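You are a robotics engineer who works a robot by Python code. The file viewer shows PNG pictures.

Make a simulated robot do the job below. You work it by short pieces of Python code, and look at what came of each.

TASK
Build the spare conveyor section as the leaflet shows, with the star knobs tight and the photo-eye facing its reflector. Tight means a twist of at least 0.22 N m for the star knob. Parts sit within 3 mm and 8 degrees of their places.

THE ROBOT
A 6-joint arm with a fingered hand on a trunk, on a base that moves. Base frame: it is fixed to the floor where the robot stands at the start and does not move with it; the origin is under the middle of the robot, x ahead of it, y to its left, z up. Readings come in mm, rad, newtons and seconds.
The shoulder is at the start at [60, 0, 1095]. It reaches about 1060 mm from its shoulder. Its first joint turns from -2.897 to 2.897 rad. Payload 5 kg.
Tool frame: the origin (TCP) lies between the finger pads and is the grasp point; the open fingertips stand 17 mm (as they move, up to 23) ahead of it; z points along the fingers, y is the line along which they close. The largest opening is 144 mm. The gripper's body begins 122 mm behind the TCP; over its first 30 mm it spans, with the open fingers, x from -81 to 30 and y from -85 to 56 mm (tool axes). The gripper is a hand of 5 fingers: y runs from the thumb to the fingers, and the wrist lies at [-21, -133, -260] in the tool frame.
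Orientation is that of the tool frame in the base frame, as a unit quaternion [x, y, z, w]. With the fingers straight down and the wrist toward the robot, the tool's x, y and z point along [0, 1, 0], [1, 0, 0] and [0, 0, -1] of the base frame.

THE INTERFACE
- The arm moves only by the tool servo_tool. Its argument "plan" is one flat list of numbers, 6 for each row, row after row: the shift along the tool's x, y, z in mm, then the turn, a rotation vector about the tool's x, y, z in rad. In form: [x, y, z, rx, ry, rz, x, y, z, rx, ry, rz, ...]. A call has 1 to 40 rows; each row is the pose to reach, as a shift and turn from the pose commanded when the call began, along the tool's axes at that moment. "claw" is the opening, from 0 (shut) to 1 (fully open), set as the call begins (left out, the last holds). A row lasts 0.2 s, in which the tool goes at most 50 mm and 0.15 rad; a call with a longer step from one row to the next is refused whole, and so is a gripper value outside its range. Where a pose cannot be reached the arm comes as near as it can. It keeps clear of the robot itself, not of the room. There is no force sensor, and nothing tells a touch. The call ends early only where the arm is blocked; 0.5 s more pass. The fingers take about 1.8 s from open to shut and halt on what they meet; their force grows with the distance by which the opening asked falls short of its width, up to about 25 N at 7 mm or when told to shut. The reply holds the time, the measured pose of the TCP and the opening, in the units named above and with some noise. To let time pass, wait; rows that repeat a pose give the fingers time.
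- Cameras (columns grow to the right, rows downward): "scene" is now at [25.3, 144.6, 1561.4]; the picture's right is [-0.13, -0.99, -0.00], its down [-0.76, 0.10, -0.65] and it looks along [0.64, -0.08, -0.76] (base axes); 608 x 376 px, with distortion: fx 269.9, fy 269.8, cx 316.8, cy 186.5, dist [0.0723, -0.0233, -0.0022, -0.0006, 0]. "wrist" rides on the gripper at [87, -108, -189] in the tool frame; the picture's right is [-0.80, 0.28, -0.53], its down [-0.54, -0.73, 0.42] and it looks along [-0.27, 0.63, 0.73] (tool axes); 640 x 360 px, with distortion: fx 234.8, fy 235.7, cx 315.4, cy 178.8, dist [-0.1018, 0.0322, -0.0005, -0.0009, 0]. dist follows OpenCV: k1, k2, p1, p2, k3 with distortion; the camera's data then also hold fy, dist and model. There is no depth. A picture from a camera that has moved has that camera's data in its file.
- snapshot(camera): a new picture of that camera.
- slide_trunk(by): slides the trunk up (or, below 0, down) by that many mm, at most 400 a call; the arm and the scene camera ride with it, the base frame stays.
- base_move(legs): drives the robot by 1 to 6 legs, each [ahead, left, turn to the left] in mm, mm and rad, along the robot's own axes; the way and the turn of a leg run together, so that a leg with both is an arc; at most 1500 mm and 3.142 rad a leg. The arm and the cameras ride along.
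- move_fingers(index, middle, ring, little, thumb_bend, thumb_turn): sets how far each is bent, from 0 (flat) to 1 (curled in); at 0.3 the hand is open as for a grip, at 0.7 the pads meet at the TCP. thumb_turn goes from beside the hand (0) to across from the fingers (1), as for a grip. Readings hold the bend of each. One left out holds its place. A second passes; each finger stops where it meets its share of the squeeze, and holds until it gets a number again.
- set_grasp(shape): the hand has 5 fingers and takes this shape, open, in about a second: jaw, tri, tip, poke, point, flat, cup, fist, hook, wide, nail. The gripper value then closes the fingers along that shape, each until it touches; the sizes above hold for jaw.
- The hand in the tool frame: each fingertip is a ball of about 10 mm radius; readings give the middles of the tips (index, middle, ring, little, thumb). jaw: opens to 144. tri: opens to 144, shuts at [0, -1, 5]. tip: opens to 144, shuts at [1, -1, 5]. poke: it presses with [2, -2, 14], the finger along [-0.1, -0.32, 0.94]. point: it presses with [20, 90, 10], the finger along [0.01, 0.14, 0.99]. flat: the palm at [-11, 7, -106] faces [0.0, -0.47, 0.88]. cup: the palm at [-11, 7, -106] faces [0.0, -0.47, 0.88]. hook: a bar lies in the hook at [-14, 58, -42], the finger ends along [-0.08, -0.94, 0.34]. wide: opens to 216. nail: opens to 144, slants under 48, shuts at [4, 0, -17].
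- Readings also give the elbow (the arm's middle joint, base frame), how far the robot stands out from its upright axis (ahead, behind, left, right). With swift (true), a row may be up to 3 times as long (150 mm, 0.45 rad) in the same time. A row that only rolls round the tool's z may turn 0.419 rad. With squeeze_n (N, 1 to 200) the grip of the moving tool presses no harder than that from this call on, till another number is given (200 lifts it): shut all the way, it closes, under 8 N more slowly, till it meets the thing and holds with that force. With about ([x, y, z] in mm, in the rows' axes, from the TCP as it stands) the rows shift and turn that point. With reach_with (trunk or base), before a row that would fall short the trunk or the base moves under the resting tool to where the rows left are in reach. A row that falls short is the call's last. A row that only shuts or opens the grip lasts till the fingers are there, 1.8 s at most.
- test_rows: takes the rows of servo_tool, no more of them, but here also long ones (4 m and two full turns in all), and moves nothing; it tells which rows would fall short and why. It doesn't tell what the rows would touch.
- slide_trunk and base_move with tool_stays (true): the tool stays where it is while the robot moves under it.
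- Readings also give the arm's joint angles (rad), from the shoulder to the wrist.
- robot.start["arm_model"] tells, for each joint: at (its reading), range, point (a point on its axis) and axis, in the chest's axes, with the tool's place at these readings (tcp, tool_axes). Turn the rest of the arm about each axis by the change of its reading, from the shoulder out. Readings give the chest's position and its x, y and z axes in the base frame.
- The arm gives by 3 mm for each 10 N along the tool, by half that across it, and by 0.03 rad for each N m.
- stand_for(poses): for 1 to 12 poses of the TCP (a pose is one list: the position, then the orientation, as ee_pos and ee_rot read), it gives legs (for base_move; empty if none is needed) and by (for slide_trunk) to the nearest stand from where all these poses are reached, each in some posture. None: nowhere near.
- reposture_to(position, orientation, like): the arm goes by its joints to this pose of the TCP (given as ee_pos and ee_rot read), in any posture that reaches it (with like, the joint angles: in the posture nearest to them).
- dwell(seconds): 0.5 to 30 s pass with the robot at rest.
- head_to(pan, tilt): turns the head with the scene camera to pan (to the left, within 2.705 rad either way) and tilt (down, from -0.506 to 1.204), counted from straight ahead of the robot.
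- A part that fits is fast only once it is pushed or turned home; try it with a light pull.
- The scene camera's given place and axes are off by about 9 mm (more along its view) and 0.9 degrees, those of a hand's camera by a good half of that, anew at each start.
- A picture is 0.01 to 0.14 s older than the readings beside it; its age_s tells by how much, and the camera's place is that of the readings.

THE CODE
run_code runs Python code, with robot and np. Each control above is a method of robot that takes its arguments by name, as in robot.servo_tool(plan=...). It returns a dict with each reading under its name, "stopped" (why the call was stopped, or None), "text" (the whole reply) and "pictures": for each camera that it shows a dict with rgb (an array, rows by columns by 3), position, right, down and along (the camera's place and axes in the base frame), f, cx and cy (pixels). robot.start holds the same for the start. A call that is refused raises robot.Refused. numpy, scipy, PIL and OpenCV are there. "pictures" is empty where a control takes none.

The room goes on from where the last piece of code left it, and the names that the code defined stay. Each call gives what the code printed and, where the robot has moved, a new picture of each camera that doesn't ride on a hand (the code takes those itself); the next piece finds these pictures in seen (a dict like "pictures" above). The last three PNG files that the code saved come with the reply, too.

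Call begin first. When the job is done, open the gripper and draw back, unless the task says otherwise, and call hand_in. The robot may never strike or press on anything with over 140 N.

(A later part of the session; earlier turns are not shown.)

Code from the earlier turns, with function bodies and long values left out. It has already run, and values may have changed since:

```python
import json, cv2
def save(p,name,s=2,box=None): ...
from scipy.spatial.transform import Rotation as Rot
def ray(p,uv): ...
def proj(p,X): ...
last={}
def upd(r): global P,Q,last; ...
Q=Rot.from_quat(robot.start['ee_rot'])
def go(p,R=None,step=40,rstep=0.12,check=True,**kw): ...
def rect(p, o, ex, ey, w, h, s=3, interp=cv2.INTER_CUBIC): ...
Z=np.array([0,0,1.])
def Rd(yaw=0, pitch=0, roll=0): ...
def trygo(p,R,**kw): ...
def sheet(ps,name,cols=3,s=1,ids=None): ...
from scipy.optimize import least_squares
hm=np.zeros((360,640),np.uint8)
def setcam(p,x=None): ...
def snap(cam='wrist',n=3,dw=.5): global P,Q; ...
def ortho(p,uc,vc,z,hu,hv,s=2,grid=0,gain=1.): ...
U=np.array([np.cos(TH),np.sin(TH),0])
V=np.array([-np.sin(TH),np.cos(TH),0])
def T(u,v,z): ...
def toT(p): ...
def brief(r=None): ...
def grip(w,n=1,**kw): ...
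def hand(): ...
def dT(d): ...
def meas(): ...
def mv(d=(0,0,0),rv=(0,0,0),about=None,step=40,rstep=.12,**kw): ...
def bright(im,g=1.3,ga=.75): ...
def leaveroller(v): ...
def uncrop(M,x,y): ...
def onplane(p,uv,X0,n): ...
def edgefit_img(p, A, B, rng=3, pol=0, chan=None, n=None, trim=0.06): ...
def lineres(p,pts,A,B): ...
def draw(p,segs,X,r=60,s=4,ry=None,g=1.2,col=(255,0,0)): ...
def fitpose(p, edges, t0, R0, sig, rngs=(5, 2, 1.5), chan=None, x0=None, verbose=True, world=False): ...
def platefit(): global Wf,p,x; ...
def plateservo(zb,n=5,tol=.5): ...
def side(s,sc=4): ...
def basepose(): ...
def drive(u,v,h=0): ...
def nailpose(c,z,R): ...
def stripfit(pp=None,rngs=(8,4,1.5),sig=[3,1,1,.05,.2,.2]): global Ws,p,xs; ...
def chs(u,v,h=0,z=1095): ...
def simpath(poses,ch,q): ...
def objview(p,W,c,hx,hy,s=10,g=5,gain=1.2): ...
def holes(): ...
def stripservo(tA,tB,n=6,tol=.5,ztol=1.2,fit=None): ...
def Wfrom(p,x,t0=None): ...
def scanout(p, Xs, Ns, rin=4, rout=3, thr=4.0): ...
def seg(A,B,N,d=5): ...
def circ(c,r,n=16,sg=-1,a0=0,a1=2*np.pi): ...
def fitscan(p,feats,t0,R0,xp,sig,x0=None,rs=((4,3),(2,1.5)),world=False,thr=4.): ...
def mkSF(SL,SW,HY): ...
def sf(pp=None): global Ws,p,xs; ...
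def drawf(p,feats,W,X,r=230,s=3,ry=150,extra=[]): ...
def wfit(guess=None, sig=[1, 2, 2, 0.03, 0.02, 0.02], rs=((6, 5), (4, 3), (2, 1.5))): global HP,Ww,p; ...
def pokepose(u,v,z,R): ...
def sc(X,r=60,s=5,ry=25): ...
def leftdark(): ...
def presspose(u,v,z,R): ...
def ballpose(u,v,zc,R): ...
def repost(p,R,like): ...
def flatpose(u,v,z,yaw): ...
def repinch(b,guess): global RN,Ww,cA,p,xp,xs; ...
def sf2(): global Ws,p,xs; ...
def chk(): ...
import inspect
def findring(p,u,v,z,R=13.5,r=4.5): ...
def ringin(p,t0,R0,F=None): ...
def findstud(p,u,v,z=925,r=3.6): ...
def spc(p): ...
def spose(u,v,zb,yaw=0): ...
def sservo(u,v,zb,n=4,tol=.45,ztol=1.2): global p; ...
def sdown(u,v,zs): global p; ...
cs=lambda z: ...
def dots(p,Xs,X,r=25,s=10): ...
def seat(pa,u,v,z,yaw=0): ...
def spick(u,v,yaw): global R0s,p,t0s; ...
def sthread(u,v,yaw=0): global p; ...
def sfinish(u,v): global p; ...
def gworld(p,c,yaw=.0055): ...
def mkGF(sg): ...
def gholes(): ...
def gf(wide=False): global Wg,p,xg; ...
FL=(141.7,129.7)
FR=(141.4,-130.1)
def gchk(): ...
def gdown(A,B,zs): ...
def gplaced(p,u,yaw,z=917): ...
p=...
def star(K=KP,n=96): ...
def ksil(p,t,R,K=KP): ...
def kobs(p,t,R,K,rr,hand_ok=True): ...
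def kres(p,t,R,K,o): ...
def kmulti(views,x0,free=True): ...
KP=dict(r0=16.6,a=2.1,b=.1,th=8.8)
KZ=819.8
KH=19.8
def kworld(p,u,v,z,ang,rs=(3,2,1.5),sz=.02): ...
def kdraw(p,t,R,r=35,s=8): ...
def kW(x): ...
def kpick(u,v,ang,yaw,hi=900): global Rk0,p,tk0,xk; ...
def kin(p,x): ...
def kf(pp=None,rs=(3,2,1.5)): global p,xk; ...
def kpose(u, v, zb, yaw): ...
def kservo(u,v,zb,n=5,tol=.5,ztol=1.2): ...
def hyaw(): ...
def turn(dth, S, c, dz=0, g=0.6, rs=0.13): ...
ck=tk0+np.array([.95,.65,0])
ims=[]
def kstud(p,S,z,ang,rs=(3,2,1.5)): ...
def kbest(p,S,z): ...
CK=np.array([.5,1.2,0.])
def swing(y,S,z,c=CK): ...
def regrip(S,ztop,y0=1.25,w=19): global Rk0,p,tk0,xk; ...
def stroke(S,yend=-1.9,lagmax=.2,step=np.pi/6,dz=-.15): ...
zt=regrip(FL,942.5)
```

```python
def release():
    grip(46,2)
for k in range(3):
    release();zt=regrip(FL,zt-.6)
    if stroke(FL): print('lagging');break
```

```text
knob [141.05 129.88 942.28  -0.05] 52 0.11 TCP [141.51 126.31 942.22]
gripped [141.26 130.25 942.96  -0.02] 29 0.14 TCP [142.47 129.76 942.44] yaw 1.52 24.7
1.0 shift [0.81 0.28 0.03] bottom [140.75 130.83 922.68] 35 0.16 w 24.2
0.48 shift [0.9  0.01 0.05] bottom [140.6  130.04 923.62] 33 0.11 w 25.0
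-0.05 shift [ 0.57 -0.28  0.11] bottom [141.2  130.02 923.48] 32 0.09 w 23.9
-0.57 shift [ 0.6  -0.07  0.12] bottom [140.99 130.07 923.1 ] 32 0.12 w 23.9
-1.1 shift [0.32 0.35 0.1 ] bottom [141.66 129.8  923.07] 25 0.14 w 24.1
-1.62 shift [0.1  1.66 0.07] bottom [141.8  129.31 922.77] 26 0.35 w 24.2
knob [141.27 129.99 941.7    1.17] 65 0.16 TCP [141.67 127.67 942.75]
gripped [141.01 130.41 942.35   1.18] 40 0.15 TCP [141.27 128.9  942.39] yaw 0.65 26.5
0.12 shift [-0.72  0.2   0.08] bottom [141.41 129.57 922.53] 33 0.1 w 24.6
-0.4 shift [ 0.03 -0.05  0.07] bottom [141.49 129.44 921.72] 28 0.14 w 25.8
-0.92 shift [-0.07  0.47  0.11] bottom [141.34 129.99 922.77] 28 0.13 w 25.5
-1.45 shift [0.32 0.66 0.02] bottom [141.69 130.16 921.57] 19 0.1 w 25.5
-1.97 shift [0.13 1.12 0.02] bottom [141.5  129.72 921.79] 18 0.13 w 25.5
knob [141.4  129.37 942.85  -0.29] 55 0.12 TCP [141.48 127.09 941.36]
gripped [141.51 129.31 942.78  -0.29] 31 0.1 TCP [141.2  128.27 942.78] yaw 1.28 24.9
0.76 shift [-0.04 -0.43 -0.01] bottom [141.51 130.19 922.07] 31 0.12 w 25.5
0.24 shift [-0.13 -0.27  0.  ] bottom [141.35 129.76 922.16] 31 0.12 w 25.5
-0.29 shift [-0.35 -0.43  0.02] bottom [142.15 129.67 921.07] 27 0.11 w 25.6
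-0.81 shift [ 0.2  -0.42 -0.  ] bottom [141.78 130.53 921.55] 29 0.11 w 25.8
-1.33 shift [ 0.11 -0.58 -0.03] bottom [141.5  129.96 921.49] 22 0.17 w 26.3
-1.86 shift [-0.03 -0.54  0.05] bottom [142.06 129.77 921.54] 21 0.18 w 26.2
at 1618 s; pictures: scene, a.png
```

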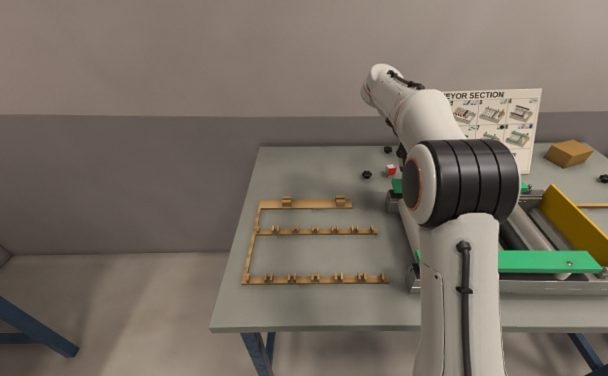

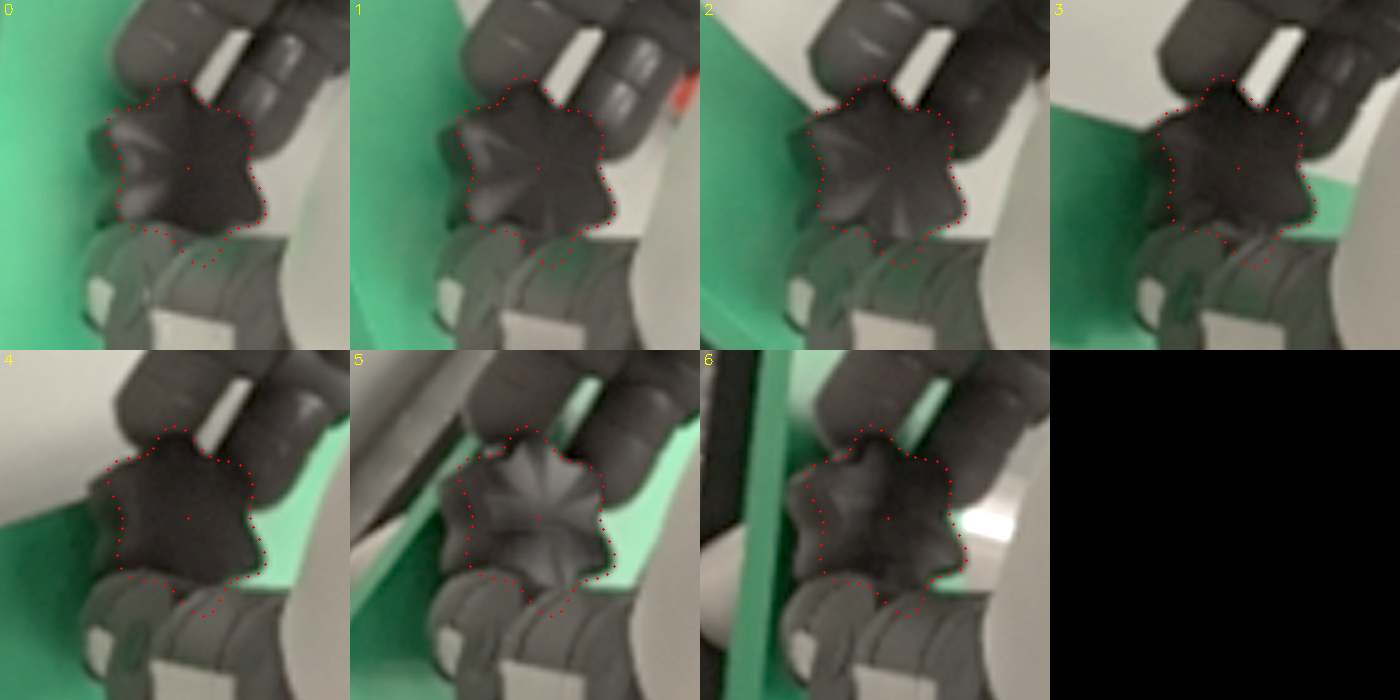

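```python
release();meas();mv((0,0,50),step=15)
go(T(100,300,990),Rd(-np.pi/2));go(T(60,300,865),Rd(-np.pi/2))
p=snap(n=6);SIDE=[p]
def sideview(p,S,d,s=14,g=1.3):
    # vertical plane through the stud axis, facing the camera
    c=toT(p['position'])[:2]-S;c/=np.linalg.norm(c);ex=dT((-c[1],c[0],0))
    im=bright(rect(p,T(*S,950)-ex*d,ex,-Z,2*d,45,s),g).copy()
    for z in range(910,950,5):
        cv2.putText(im,str(z),(2,int((950-z)*s)+4),0,.4,(255,0,0),1)
        for x in range(0,2*d,5): cv2.circle(im,(int(x*s),int((950-z)*s)),1,(255,0,0),-1)
    return im
sheet([sideview(p,FL,30),sideview(p,FR,30)],'a.png',2);save(bright(p['rgb']),'b.png');print(toT(p['position']))
```

```text
[ 141.99  402.55 1049.61]
at 1625 s; pictures: scene, a.png, b.png
```

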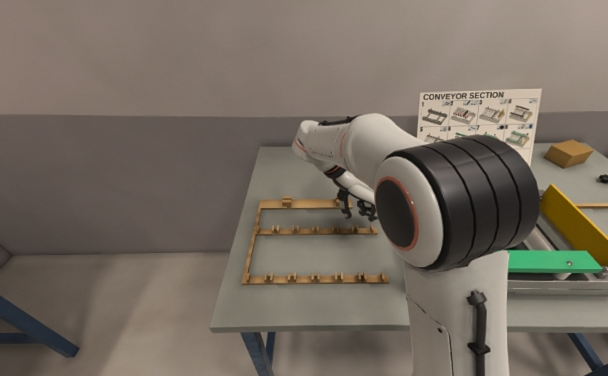

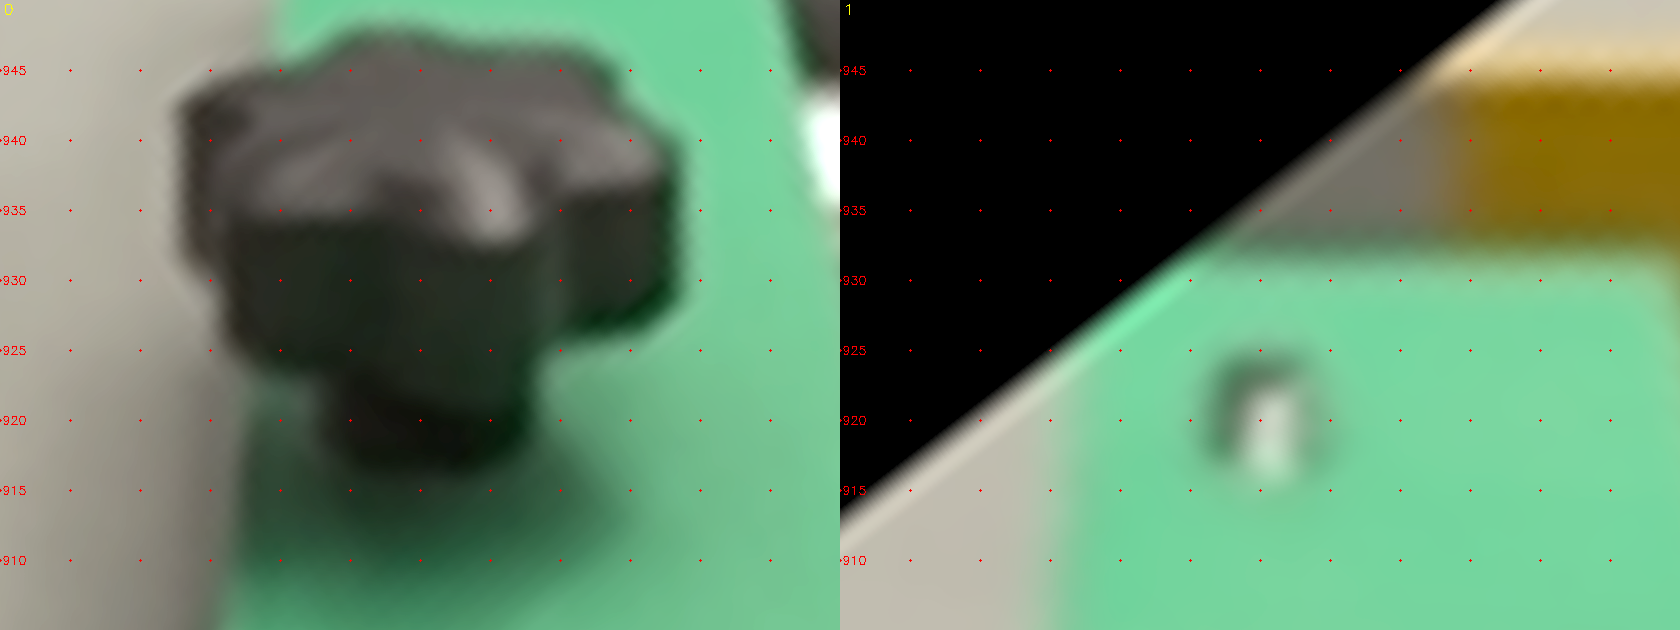

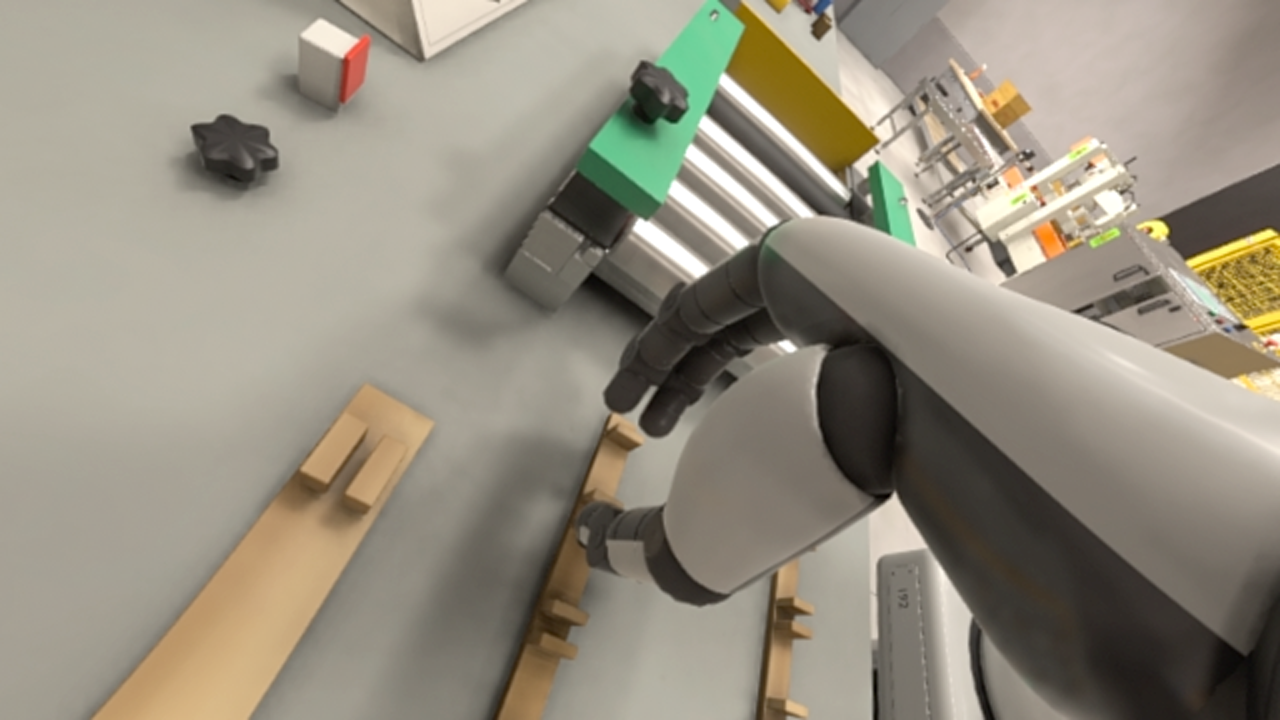

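```python
go(T(60,300,1000),Rd(-np.pi/2),step=30);go(T(*FL,1000),Rd(0));go(T(*FL,965),Rd(1.2));meas()
def regrip(S,ztop,y0=1.1,w=19,ymax=1.55):
    global p,tk0,Rk0,xk
    swing(y0,S,ztop+1)
    p=snap();x,n,m=kbest(p,S,ztop);print('knob',x,n,m,'TCP',toT(P))
    assert n>20 and m<.4
    yt=ymax-(ymax-(x[3]-np.pi/2))%(np.pi/3);d=yt-hyaw()
    zt=.5*(x[2]+ztop)
    turn(d,S,CK,dz=(zt+1-toT(P)[2])*.8,g=.8);meas()
    if np.linalg.norm(toT(P+Q.apply(CK))-[*S,zt+1])>1.3: turn(0,S,CK,dz=(zt+1-toT(P)[2])*.7,g=.7)
    grip(34,1);grip(w,3);upd(robot.dwell(seconds=.7))
    p=snap();x,n,m=kstud(p,S,zt,x[3]);t,Rw=kW(x);print('gripped',x,n,m,'TCP',toT(P),'yaw',round(hyaw(),2),last['width'])
    tk0=p['Q'].inv().apply(t-p['P']);Rk0=p['Q'].inv()*Rw;xk=np.zeros(3);return zt
def over(S,z):
    meas();turn(0,S,CK,g=.9);meas()
    b=toT(P);mv((0,0,z+1-b[2]),step=6)
zt=941.5;over(FL,zt+10);over(FL,zt)
for k in range(3):
    if k: release()
    zt=regrip(FL,zt-.5)
    if stroke(FL): print('lagging');break
```

```text
knob [142.03 130.49 941.39  -0.27] 69 0.15 TCP [142.04 128.68 942.11]
gripped [141.18 129.95 941.72  -0.26] 32 0.14 TCP [141.11 129.46 942.79] yaw 1.3 24.4
0.78 shift [0.2  0.15 0.  ] bottom [141.02 130.12 922.01] 32 0.18 w 24.4
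0.25 shift [ 0.44  0.03 -0.  ] bottom [141.59 130.7  921.72] 32 0.12 w 23.8
-0.27 shift [ 0.03 -0.23  0.04] bottom [141.08 130.34 921.47] 26 0.13 w 23.7
-0.79 shift [-0.13 -0.95  0.07] bottom [140.93 130.93 921.37] 32 0.11 w 23.8
-1.32 shift [ 0.01 -1.12  0.07] bottom [142.13 130.29 921.04] 23 0.18 w 23.5
-1.84 shift [ 0.4  -0.83  0.06] bottom [141.84 130.81 921.13] 23 0.16 w 23.5
knob [141.71 130.08 940.06   0.84] 66 0.13 TCP [140.13 127.28 941.27]
gripped [141.41 129.82 940.8    0.84] 32 0.18 TCP [142.28 129.06 940.62] yaw 1.37 25.1
0.85 shift [-0.2  -0.04  0.05] bottom [141.2  129.5  922.26] 35 0.13 w 25.2
0.32 shift [-0.08  0.05  0.03] bottom [141.36 130.19 921.56] 28 0.2 w 25.4
-0.2 shift [ 0.11 -0.56  0.06] bottom [140.13 130.09 921.31] 27 0.14 w 24.9
-0.72 shift [ 0.22 -0.7   0.04] bottom [141.16 130.26 921.1 ] 28 0.13 w 25.0
-1.25 shift [-0.03 -0.88  0.08] bottom [141.87 130.94 920.74] 21 0.14 w 25.0
-1.77 shift [ 0.03 -0.56  0.11] bottom [142.68 129.81 921.78] 19 0.15 w 24.9
knob [141.78 130.6  940.01  -0.15] 72 0.16 TCP [141.47 127.66 941.36]
gripped [141.3  129.7  940.33  -0.11] 33 0.19 TCP [142.28 127.7  940.27] yaw 1.42 25.7
0.89 shift [ 0.24 -0.18  0.09] bottom [141.84 130.27 919.42] 40 0.17 w 25.2
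0.37 shift [0.57 0.09 0.08] bottom [142.06 130.09 919.83] 33 0.15 w 25.7
-0.15 shift [0.6  0.5  0.11] bottom [141.54 130.25 919.57] 30 0.1 w 24.5
-0.68 shift [0.73 0.31 0.1 ] bottom [141.51 130.38 919.9 ] 32 0.09 w 24.5
-1.2 shift [0.5 0.2 0.1] bottom [141.71 130.06 919.84] 21 0.18 w 24.3
-1.73 shift [0.46 0.66 0.13] bottom [141.85 129.99 919.52] 22 0.08 w 24.3
at 1712 s; pictures: scene, a.png
```

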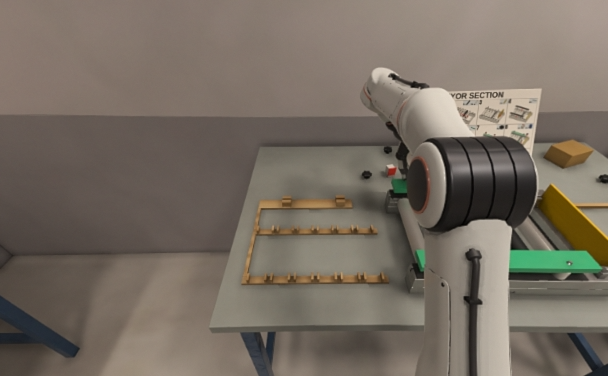

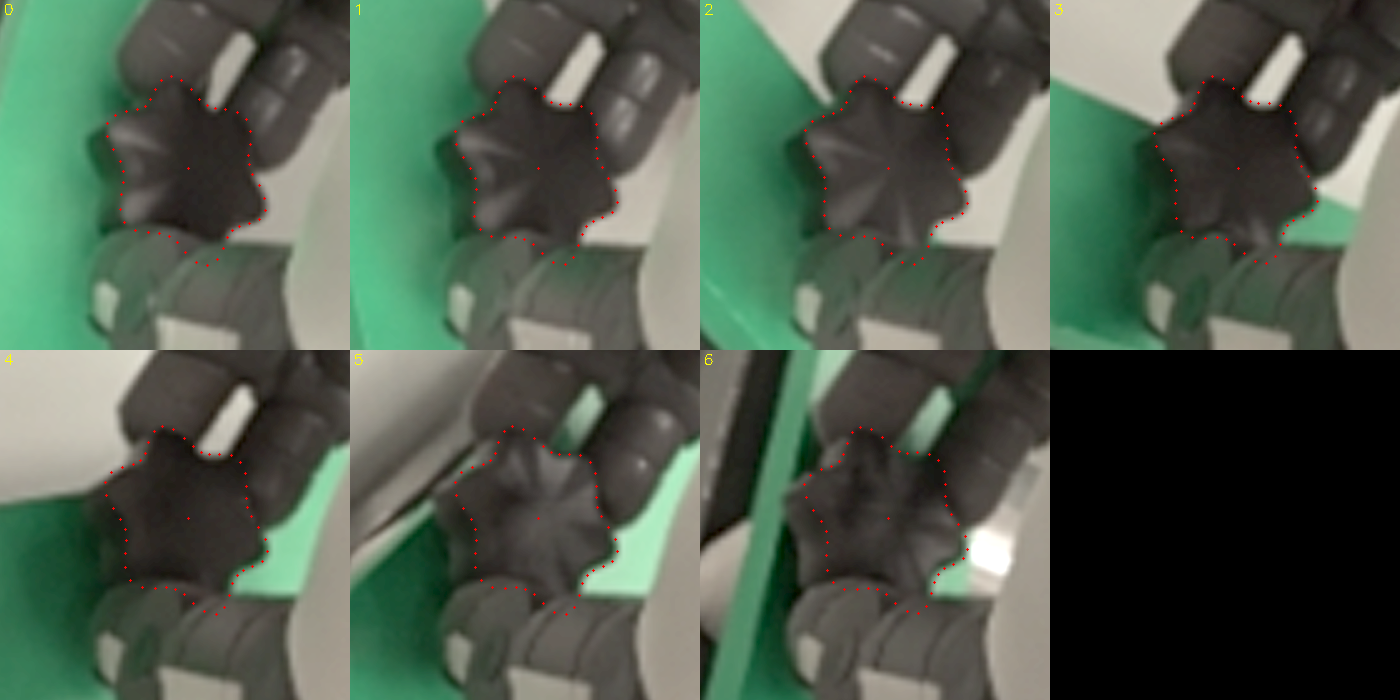

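```python
for k in range(3):
    release();zt=regrip(FL,zt-.5)
    if stroke(FL): print('lagging');break
hand()
```

```text
knob [141.93 130.52 938.57   1.08] 68 0.15 TCP [141.18 128.61 940.72]
gripped [141.27 130.42 939.06   1.09] 32 0.16 TCP [140.48 128.7  940.72] yaw 0.55 23.8
0.03 shift [0.26 0.14 0.09] bottom [141.7  129.65 918.29] 33 0.16 w 24.8
-0.5 shift [0.23 0.05 0.11] bottom [141.56 129.52 919.02] 28 0.14 w 24.1
-1.02 shift [-0.1  -0.25  0.15] bottom [141.72 129.63 918.  ] 22 0.14 w 24.1
-1.54 shift [0.04 0.07 0.2 ] bottom [141.68 129.54 918.19] 22 0.13 w 24.1
knob [141.57 129.82 938.85   0.24] 64 0.12 TCP [142.2  128.54 939.26]
gripped [141.17 130.28 938.86   0.25] 41 0.09 TCP [141.66 128.4  938.67] yaw 0.76 24.5
0.24 shift [1.58 2.9  0.06] bottom [144.38 131.51 919.18] 16 0.18 w 23.8
-0.29 shift [3.08 1.05 0.14] bottom [142.51 131.6  918.95] 17 0.14 w 23.4
-0.81 shift [1.89 0.11 0.34] bottom [142.35 130.49 919.75] 30 0.15 w 23.4
lagging
tri 23.4 [0.64, 0.66, 1.0, 1.0, 0.63, 1.0] [[13.1, 21.7, 4.6], [-13.0, 17.5, 5.3], [-36.0, -5.6, -93.2], [-52.1, -7.9, -100.0], [-1.6, -21.9, 2.9]]
at 1759 s; pictures: scene, a.png
```

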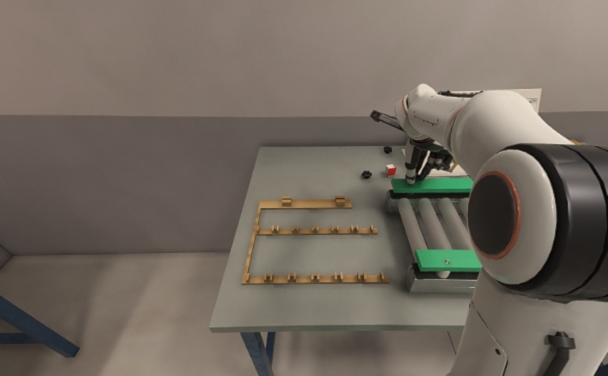

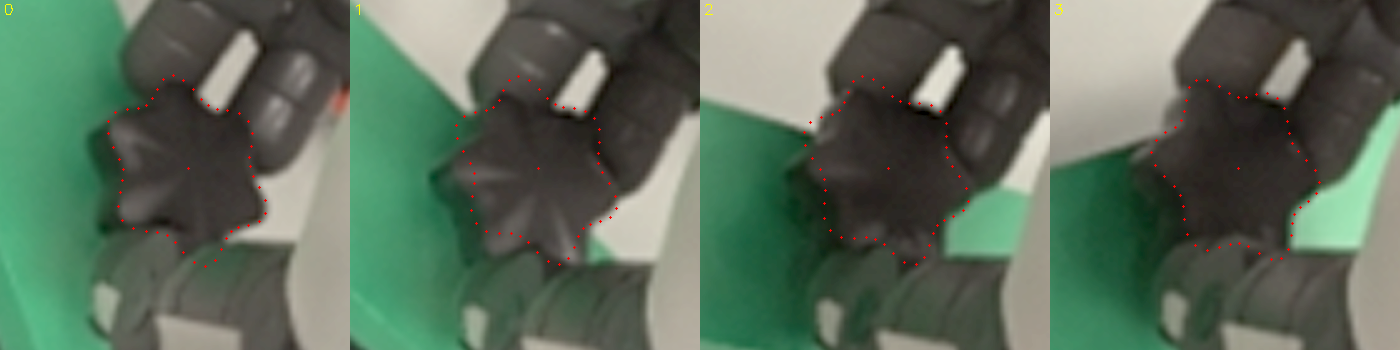

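```python
def kfr(pp=None):
    global p,xk
    p=pp or snap();best=None
    for da in (-.2,0,.2,.4):
        x=np.array([0.5,0,xk[2]+da]);x0=x.copy()
        for rr in (3,2,1.5):
            o=kobs(p,*kin(p,x),KP,rr)
            if len(o)<8: break
            x=least_squares(lambda x:np.r_[kres(p,*kin(p,x),KP,o)/.3,(x-x0)/[1.5,1.5,.5]],x,loss='soft_l1',x_scale=[1,1,.05]).x
        else:
            sc_=np.exp(-(kres(p,*kin(p,x),KP,o)/.4)**2).sum()
            if best is None or sc_>best[0]: best=(sc_,x,len(o))
    xk=best[1];t,R=kin(p,xk);ax=R.apply([1.,0,0]);a=np.arctan2(ax@V,ax@U)
    print('lag',round(xk[2],3),'shift',xk[:2],'knob angle',round(a,3),'hand',round(hyaw(),3),'top',toT(t),'score',round(best[0],1),'w',last['width']);return a
kfr();ims=[kdraw(p,*kin(p,xk),s=6)]
for i in range(4):
    turn(-.25,FL,tk0,dz=0,rs=.06);kfr();ims.append(kdraw(p,*kin(p,xk),s=6));print(last['fingertips'])
    if xk[2]>.55: break
sheet(ims,'a.png',3)
```

```text
lag 0.339 shift [ 1.69 -0.07] knob angle -0.968 hand -0.799 top [142.28 130.61 939.65] score 19.2 w 23.3
lag 0.356 shift [1.21 0.5 ] knob angle -1.2 hand -1.048 top [141.75 130.61 939.12] score 16.3 w 23.6
[[12.4, 21.4, 5.5], [-12.6, 18.8, 5.3], [-36.0, -5.6, -93.2], [-52.1, -7.9, -100.0], [-3.6, -22.2, 3.4]]
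lag 0.375 shift [0.94 0.13] knob angle -1.427 hand -1.294 top [142.49 129.74 939.64] score 16.9 w 23.1
[[11.8, 21.2, 5.0], [-12.6, 18.8, 5.3], [-36.0, -5.6, -93.2], [-52.1, -7.9, -100.0], [-4.8, -22.5, 4.4]]
lag 0.51 shift [0.16 0.28] knob angle -1.547 hand -1.549 top [141.73 130.07 939.1 ] score 14.8 w 23.5
[[11.8, 21.2, 5.0], [-13.5, 20.6, 4.8], [-36.0, -5.6, -93.2], [-52.1, -7.9, -100.0], [-5.7, -20.9, 2.6]]
lag 0.722 shift [2.78 3.82] knob angle -1.576 hand -1.79 top [144.21 126.23 938.86] score 14.2 w 23.2
[[12.8, 20.7, 5.9], [-13.5, 20.6, 4.8], [-36.0, -5.6, -93.2], [-52.1, -7.9, -100.0], [-6.9, -20.6, 3.2]]
at 1767 s; pictures: scene, a.png
```

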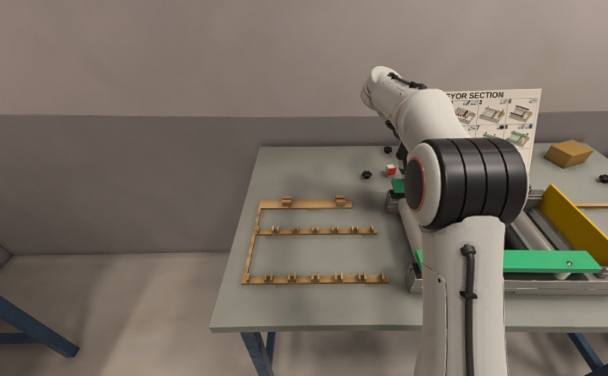

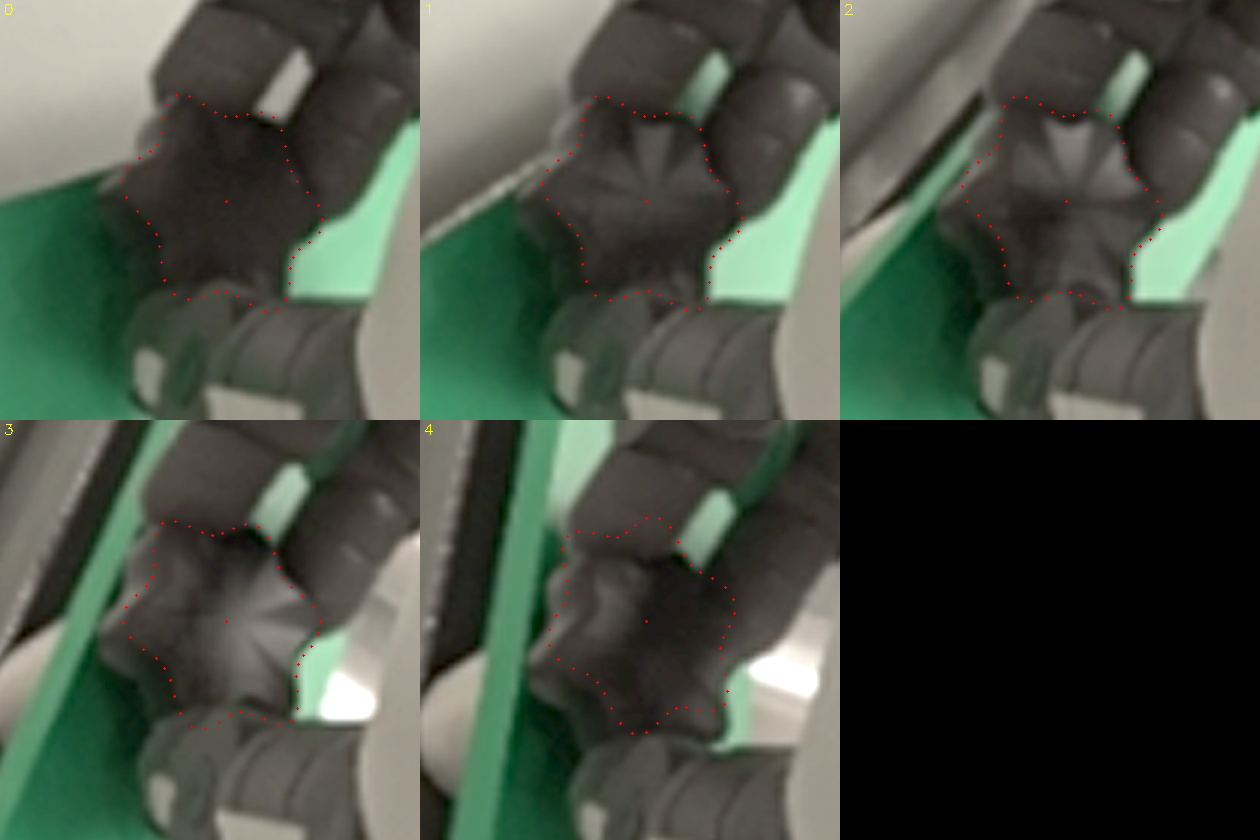

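```python
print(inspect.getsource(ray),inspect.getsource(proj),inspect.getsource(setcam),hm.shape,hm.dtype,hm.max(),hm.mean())
pl=snap(n=8)
grip(46,3);pu=snap(n=8)
print((pl['Q']*pu['Q'].inv()).as_rotvec()*1e3,toT(pl['P'])-toT(pu['P']))
sheet([pl,pu],'a.png',2)
```

```text
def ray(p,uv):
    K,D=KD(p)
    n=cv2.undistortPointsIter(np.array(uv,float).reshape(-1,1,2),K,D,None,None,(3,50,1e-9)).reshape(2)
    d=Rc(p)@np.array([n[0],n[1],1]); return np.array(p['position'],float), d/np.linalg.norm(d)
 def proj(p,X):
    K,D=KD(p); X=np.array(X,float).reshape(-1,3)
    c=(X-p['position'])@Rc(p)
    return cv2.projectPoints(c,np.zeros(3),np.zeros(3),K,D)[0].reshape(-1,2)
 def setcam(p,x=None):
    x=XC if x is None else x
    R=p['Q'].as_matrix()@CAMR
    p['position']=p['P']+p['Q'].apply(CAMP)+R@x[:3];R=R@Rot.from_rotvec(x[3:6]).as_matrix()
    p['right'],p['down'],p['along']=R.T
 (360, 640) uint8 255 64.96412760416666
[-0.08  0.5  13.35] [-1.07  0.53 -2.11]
at 1770 s; pictures: scene, a.png
```

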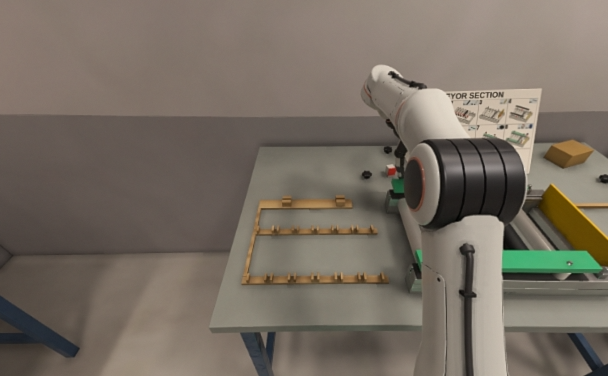

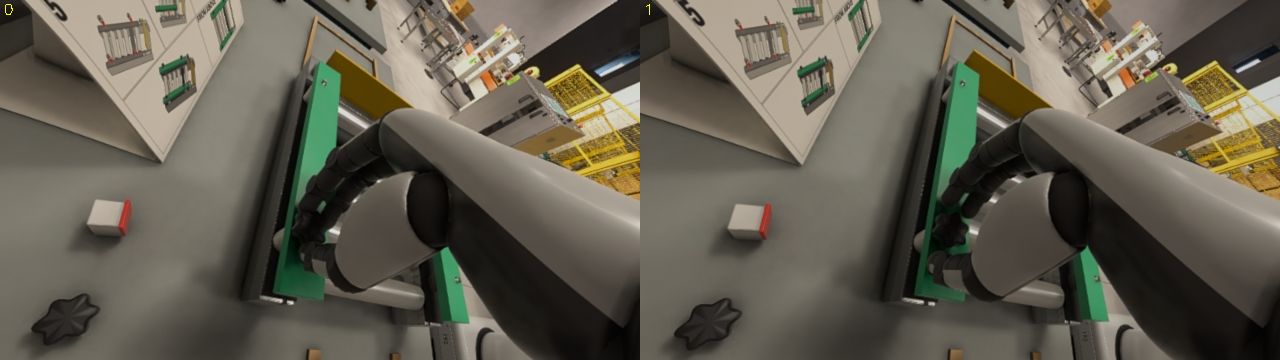

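```python
def spring(pl,pu):
    g0=cv2.cvtColor(pl['rgb'],cv2.COLOR_RGB2GRAY);g1=cv2.cvtColor(pu['rgb'],cv2.COLOR_RGB2GRAY)
    m=255-cv2.dilate(hm,np.ones((21,21),np.uint8));m[:6]=0;m[-6:]=0;m[:,:6]=0;m[:,-6:]=0
    c=proj(pl,pl['P'])[0];cv2.circle(m,(int(c[0]),int(c[1])),70,0,-1)
    f0=cv2.goodFeaturesToTrack(g0,400,.01,6,mask=m)
    f1,st,_=cv2.calcOpticalFlowPyrLK(g0,g1,f0,None,winSize=(13,13),maxLevel=2)
    fb,sb,_=cv2.calcOpticalFlowPyrLK(g1,g0,f1,None,winSize=(13,13),maxLevel=2)
    ok=(st[:,0]>0)&(np.linalg.norm(fb-f0,axis=2)[:,0]<.15);f0=f0[ok,0];f1=f1[ok,0]
    X=[];keep=[]
    for uv in f0:
        o,d=ray(pl,uv);ot=toT(o);dt=toT(o+d)-ot;cand=[6000.]
        if dt[2]<0:
            cand.append(-ot[2]/dt[2])
            s=(830-ot[2])/dt[2];q=ot+dt*s
            if -222<q[0]<535 and -2300<q[1]<670: cand.append(s)
            s=(900-ot[2])/dt[2];q=ot+dt*s
            if abs(q[0])<160 and -285<q[1]<195: cand.append(s)
        if dt[0]>0: cand.append((555-ot[0])/dt[0])
        n=np.array([np.cos(.5236),0,-np.sin(.5236)]);den=dt@n
        if den>0:
            s=((np.array([307,0,801])-ot)@n)/den;q=ot+dt*s
            if s>0 and -370<q[1]<53 and 801<q[2]<1070: cand.append(s)
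        X.append(o+d*min(cand))
    X=np.array(X)
    def res(x):
        q=dict(pl);dR=Rot.from_rotvec(x[3:]);q['P']=pl['P']+x[:3];q['Q']=dR*pl['Q'];setcam(q);return (proj(q,X)-f1).ravel()
    s=least_squares(res,np.zeros(6),loss='soft_l1',f_scale=.1,x_scale=[1,1,1,.003,.003,.003])
    rd=(pu['Q']*pl['Q'].inv()).as_rotvec()[2]
    print('features',len(X),'rms',round(float(np.median(abs(s.fun))),3),'shift',s.x[:3],'turn mrad',s.x[3:]*1e3,'readings yaw',round(rd*1e3,1),'=> twist ~',round(-s.x[5]/.03,2),'N m');return -s.x[5]/.03
spring(pl,pu)
print(kbest(pu,FL,938.6))
```

```text
features 305 rms 0.132 shift [ 1.69 -0.64  1.67] turn mrad [  0.03  -1.05 -12.5 ] readings yaw -13.3 => twist ~ 0.42 N m
(array([141.56, 130.68, 939.58,   0.37]), 42, 0.11)
at 1770 s; pictures: none, as the robot has not moved
```

```python
KDONE={'FL':(.37,.42)}
meas();mv((0,0,50),step=15);go(T(200,240,1000),Rd(0))
VS=[]
for X,y in [((340,200,940),0),((380,280,900),-.5)]:
    if trygo(T(*X),Rd(y)): VS.append(snap(n=5))
def ktable(p,u,v):
    rs=[kworld(p,u,v,KZ,a,rs=(5,3,2,1.5)) for a in np.arange(0,np.pi/3-.01,np.pi/18)]
    return max(rs,key=lambda r:r[1]/(r[2]+.15))
sheet([ortho(v_,400,150,820,140,150,2.5,20,1.3) for v_ in VS],'a.png',2);sheet(VS,'b.png',2)
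for v_ in VS: print(ktable(v_,309,233),ktable(v_,478,123))
```

```text
(array([308.14, 233.21, 819.8 ,   0.45]), 84, 0.11) (array([476.45, 121.96, 819.8 ,  -0.15]), 37, 0.32)
(array([306.77, 233.32, 819.8 ,   0.44]), 63, 0.13) (array([475.43, 121.35, 819.8 ,   0.85]), 25, 0.17)
at 1779 s; pictures: scene, a.png, b.png
```

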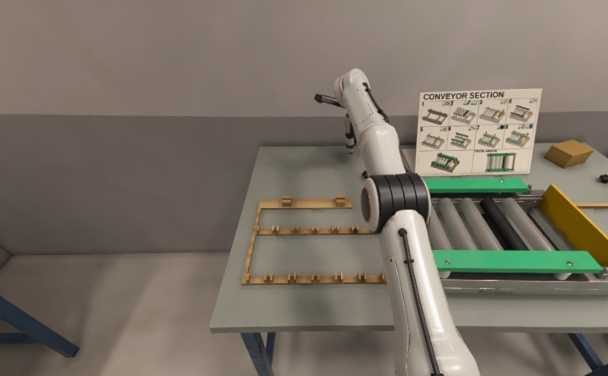

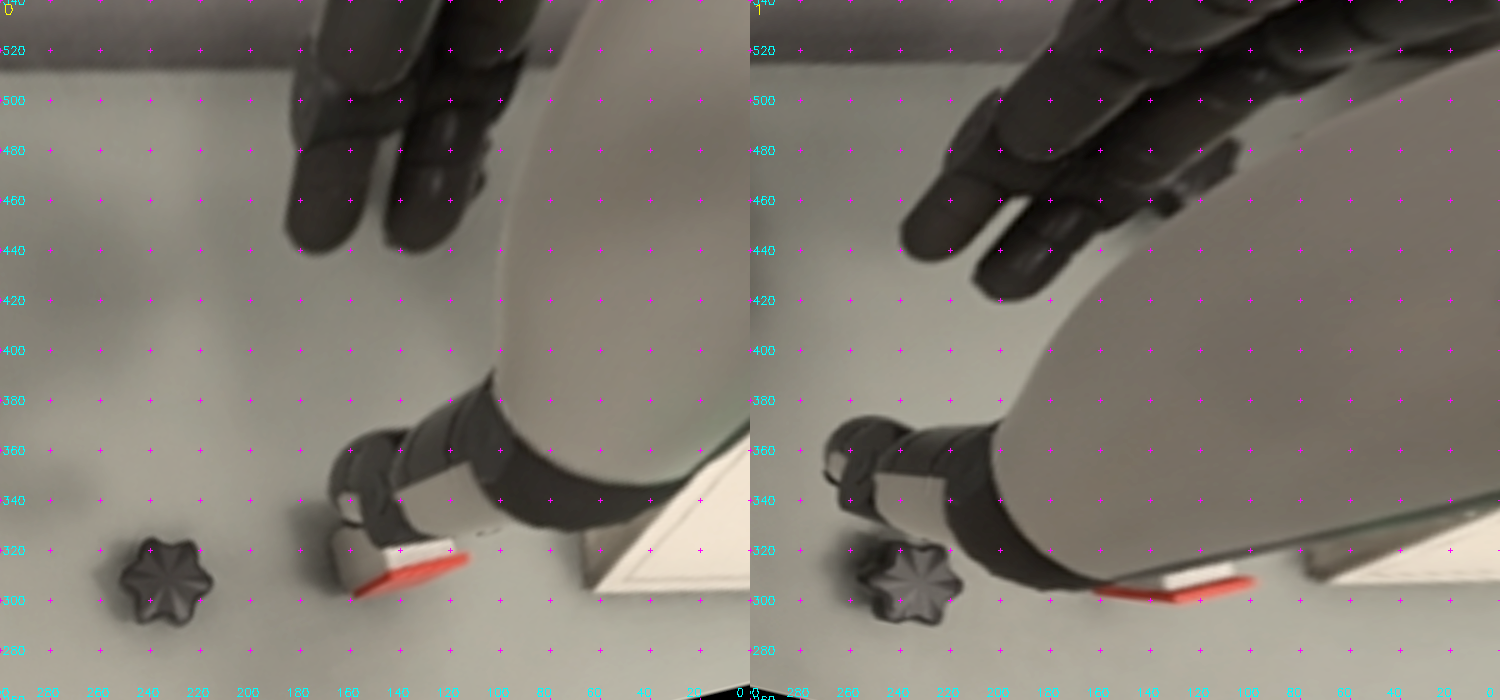

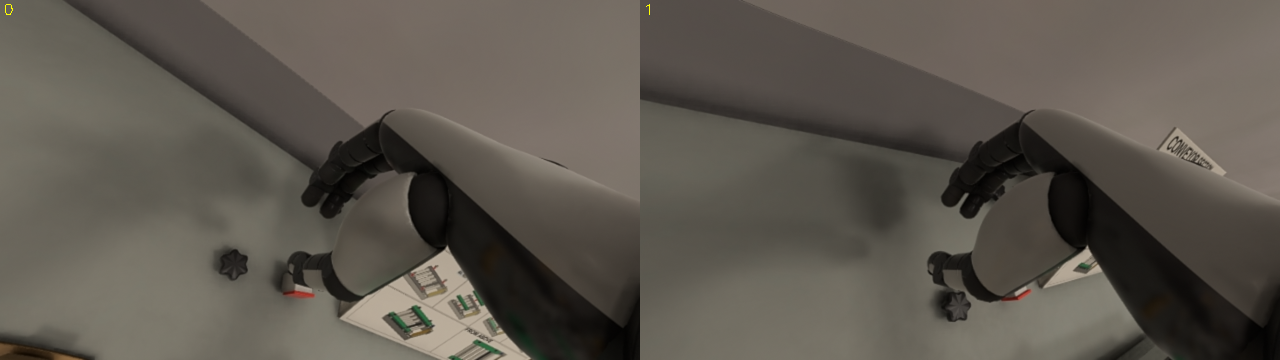

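```python
go(T(320,250,910),Rd(-.08))
kpick(307.7,233.2,.445,-.08,900)
grip(19,3);upd(robot.dwell(seconds=1));kf()
go(T(300,233,1010),Rd(0));go(T(160,180,1010),Rd(0))
drive(-540,0,0)
def kset(S,yaw=1.3):
    global ck
    go(*kpose(*S,975,0));kf()
    go(*kpose(*S,965,yaw));kf();print(findstud(p,*S))
    go(*kpose(*S,940,yaw),step=8)
    print(kservo(*S,928.5));ims=[kdraw(p,*kin(p,xk),s=6)];ck=tk0+np.array([xk[0],xk[1],0])
    z0=toT(kin(p,xk)[0])[2]-KH;tot=z0-920.2
    for i in range(3):
        b=toT(kin(p,xk)[0]);mv(((S[0]-b[0])*.5,(S[1]-b[1])*.5,-tot/3),step=1);kf();ims.append(kdraw(p,*kin(p,xk),s=6))
    sheet(ims,'b.png',4)
kset(FR)
```

```text
[307.85 232.89 819.8    0.44] 59 0.13
[307.71 232.87 819.8    0.45] 46 0.19 [305.31 231.95 823.63]
tri 35.6 [0.6, 0.6, 0.95, 0.96, 0.6, 1.0] [[13.3, 27.1, 5.0], [-13.2, 27.1, 5.6], [-35.9, -10.1, -78.3], [-51.8, -12.5, -87.8], [0.0, -29.4, 3.8]]
tri 26.2 [0.62, 0.63, 1.0, 1.0, 0.63, 1.0] [[11.8, 23.8, 4.7], [-12.0, 21.7, 5.6], [-34.5, -5.2, -92.6], [-52.3, -7.9, -100.8], [-0.5, -22.8, 4.5]]
[307.12 233.46 819.8    0.43] 15 0.12 [305.54 233.28 821.9 ]
[0.31 1.56 2.11]
tri 26.2 [0.62, 0.63, 1.0, 1.0, 0.63, 1.0] [[11.8, 23.8, 4.7], [-12.0, 21.7, 5.6], [-34.5, -5.2, -92.6], [-52.3, -7.9, -100.8], [-0.5, -22.8, 4.5]]
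shift [0.71 1.34 0.07] bottom [309.54 234.38 839.97] 41 0.15 w 23.1
base [-538.515, 0.652, 0.009] None
shift [0.82 1.53 0.06] bottom [ 139.73 -129.16  975.41] 43 0.17 w 23.9
shift [0.53 1.41 0.08] bottom [ 141.59 -130.55  964.65] 47 0.19 w 24.2
(array([ 140.59, -130.67,  925.  ]), [(12, 0.1)], 0.14)
shift [0.54 1.47 0.09] bottom [ 141.39 -128.96  940.03] 35 0.19 w 24.2
shift [0.51 1.47 0.08] bottom [ 142.22 -130.34  928.72] 34 0.18 w 24.2
shift [0.56 1.45 0.08] bottom [ 142.19 -130.3   928.72] 36 0.21 w 24.2
shift [0.44 1.45 0.1 ] bottom [ 140.94 -129.97  927.34] 37 0.14 w 22.6
True
shift [0.79 1.51 0.09] bottom [ 140.41 -130.67  925.77] 36 0.17 w 23.3
shift [0.62 1.63 0.13] bottom [ 142.45 -129.18  923.5 ] 33 0.16 w 22.8
shift [0.82 1.66 0.14] bottom [ 141.67 -129.97  923.71] 34 0.15 w 21.8
at 1814 s; pictures: scene, a.png, b.png
```

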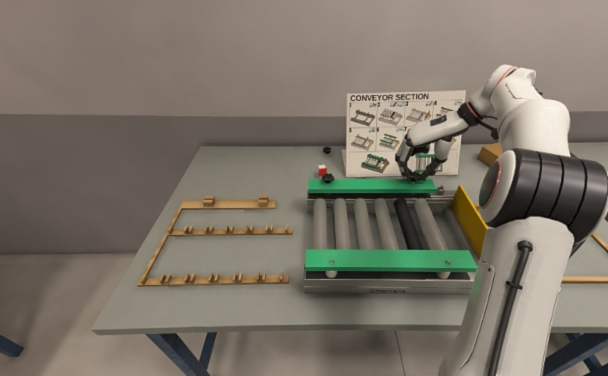

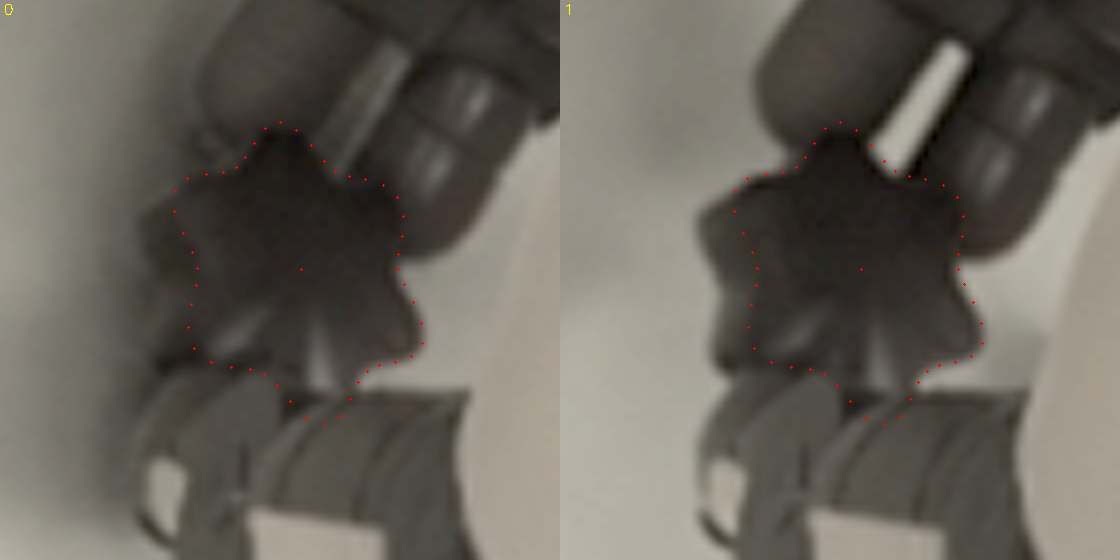

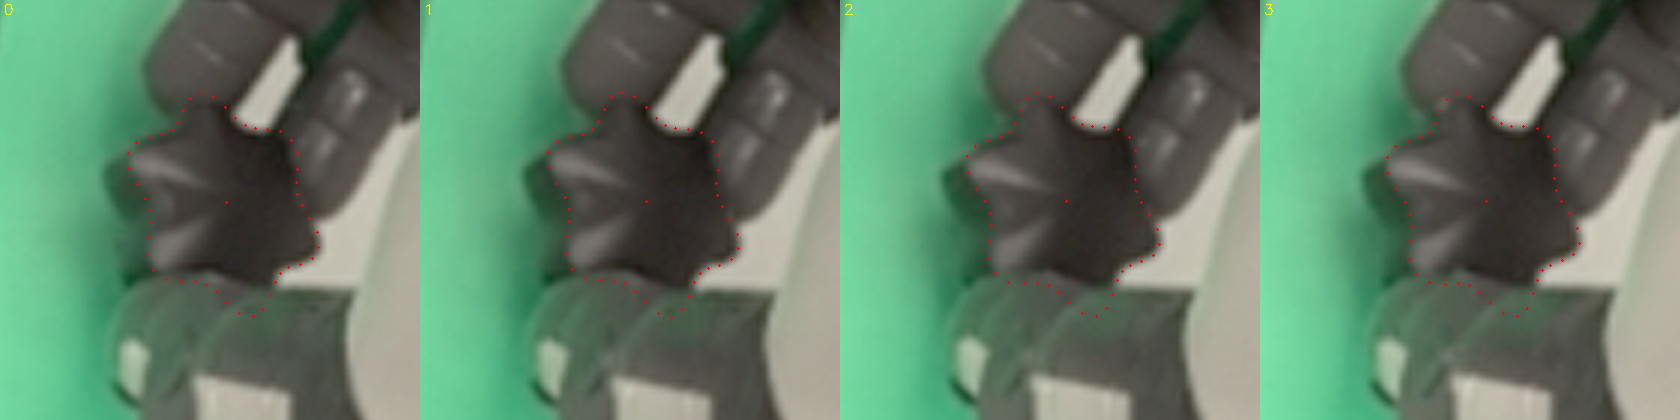

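```python
def firstturn(S):
    ims=[]
    for i in range(6):
        turn(-np.pi/6,S,ck);print(round(hyaw(),2),end=' ');kf();ims.append(kdraw(p,*kin(p,xk),s=5))
    z0=toT(P)[2]
    for i in range(3):
        mv((0,0,2),step=1);kf()
    ims.append(kdraw(p,*kin(p,xk),s=5));sheet(ims,'a.png',4)
    rise=toT(P)[2]-z0;print('rise',rise)
    mv((0,0,-3.3),step=1.5);return rise<1.8
print(firstturn(FR))
```

```text
0.78 shift [0.36 1.72 0.17] bottom [ 141.59 -129.69  922.74] 41 0.13 w 22.2
0.25 shift [0.52 1.25 0.17] bottom [ 141.67 -130.38  923.12] 40 0.11 w 22.6
-0.27 shift [0.54 1.81 0.18] bottom [ 141.78 -131.11  923.  ] 30 0.1 w 22.2
-0.8 shift [0.54 1.75 0.19] bottom [ 141.96 -130.38  922.44] 34 0.1 w 23.0
-1.32 shift [0.68 2.   0.22] bottom [ 141.55 -130.6   921.74] 26 0.22 w 23.3
-1.85 shift [0.5  2.37 0.2 ] bottom [ 140.86 -130.29  921.85] 25 0.09 w 23.3
shift [0.74 2.08 0.18] bottom [ 140.75 -130.71  922.22] 27 0.11 w 22.9
shift [1.13 1.45 0.2 ] bottom [ 140.22 -130.49  922.71] 24 0.07 w 23.0
shift [1.38 1.23 0.2 ] bottom [ 141.02 -129.59  922.84] 23 0.08 w 22.8
rise 1.0115150835619033
True
at 1829 s; pictures: scene, a.png
```

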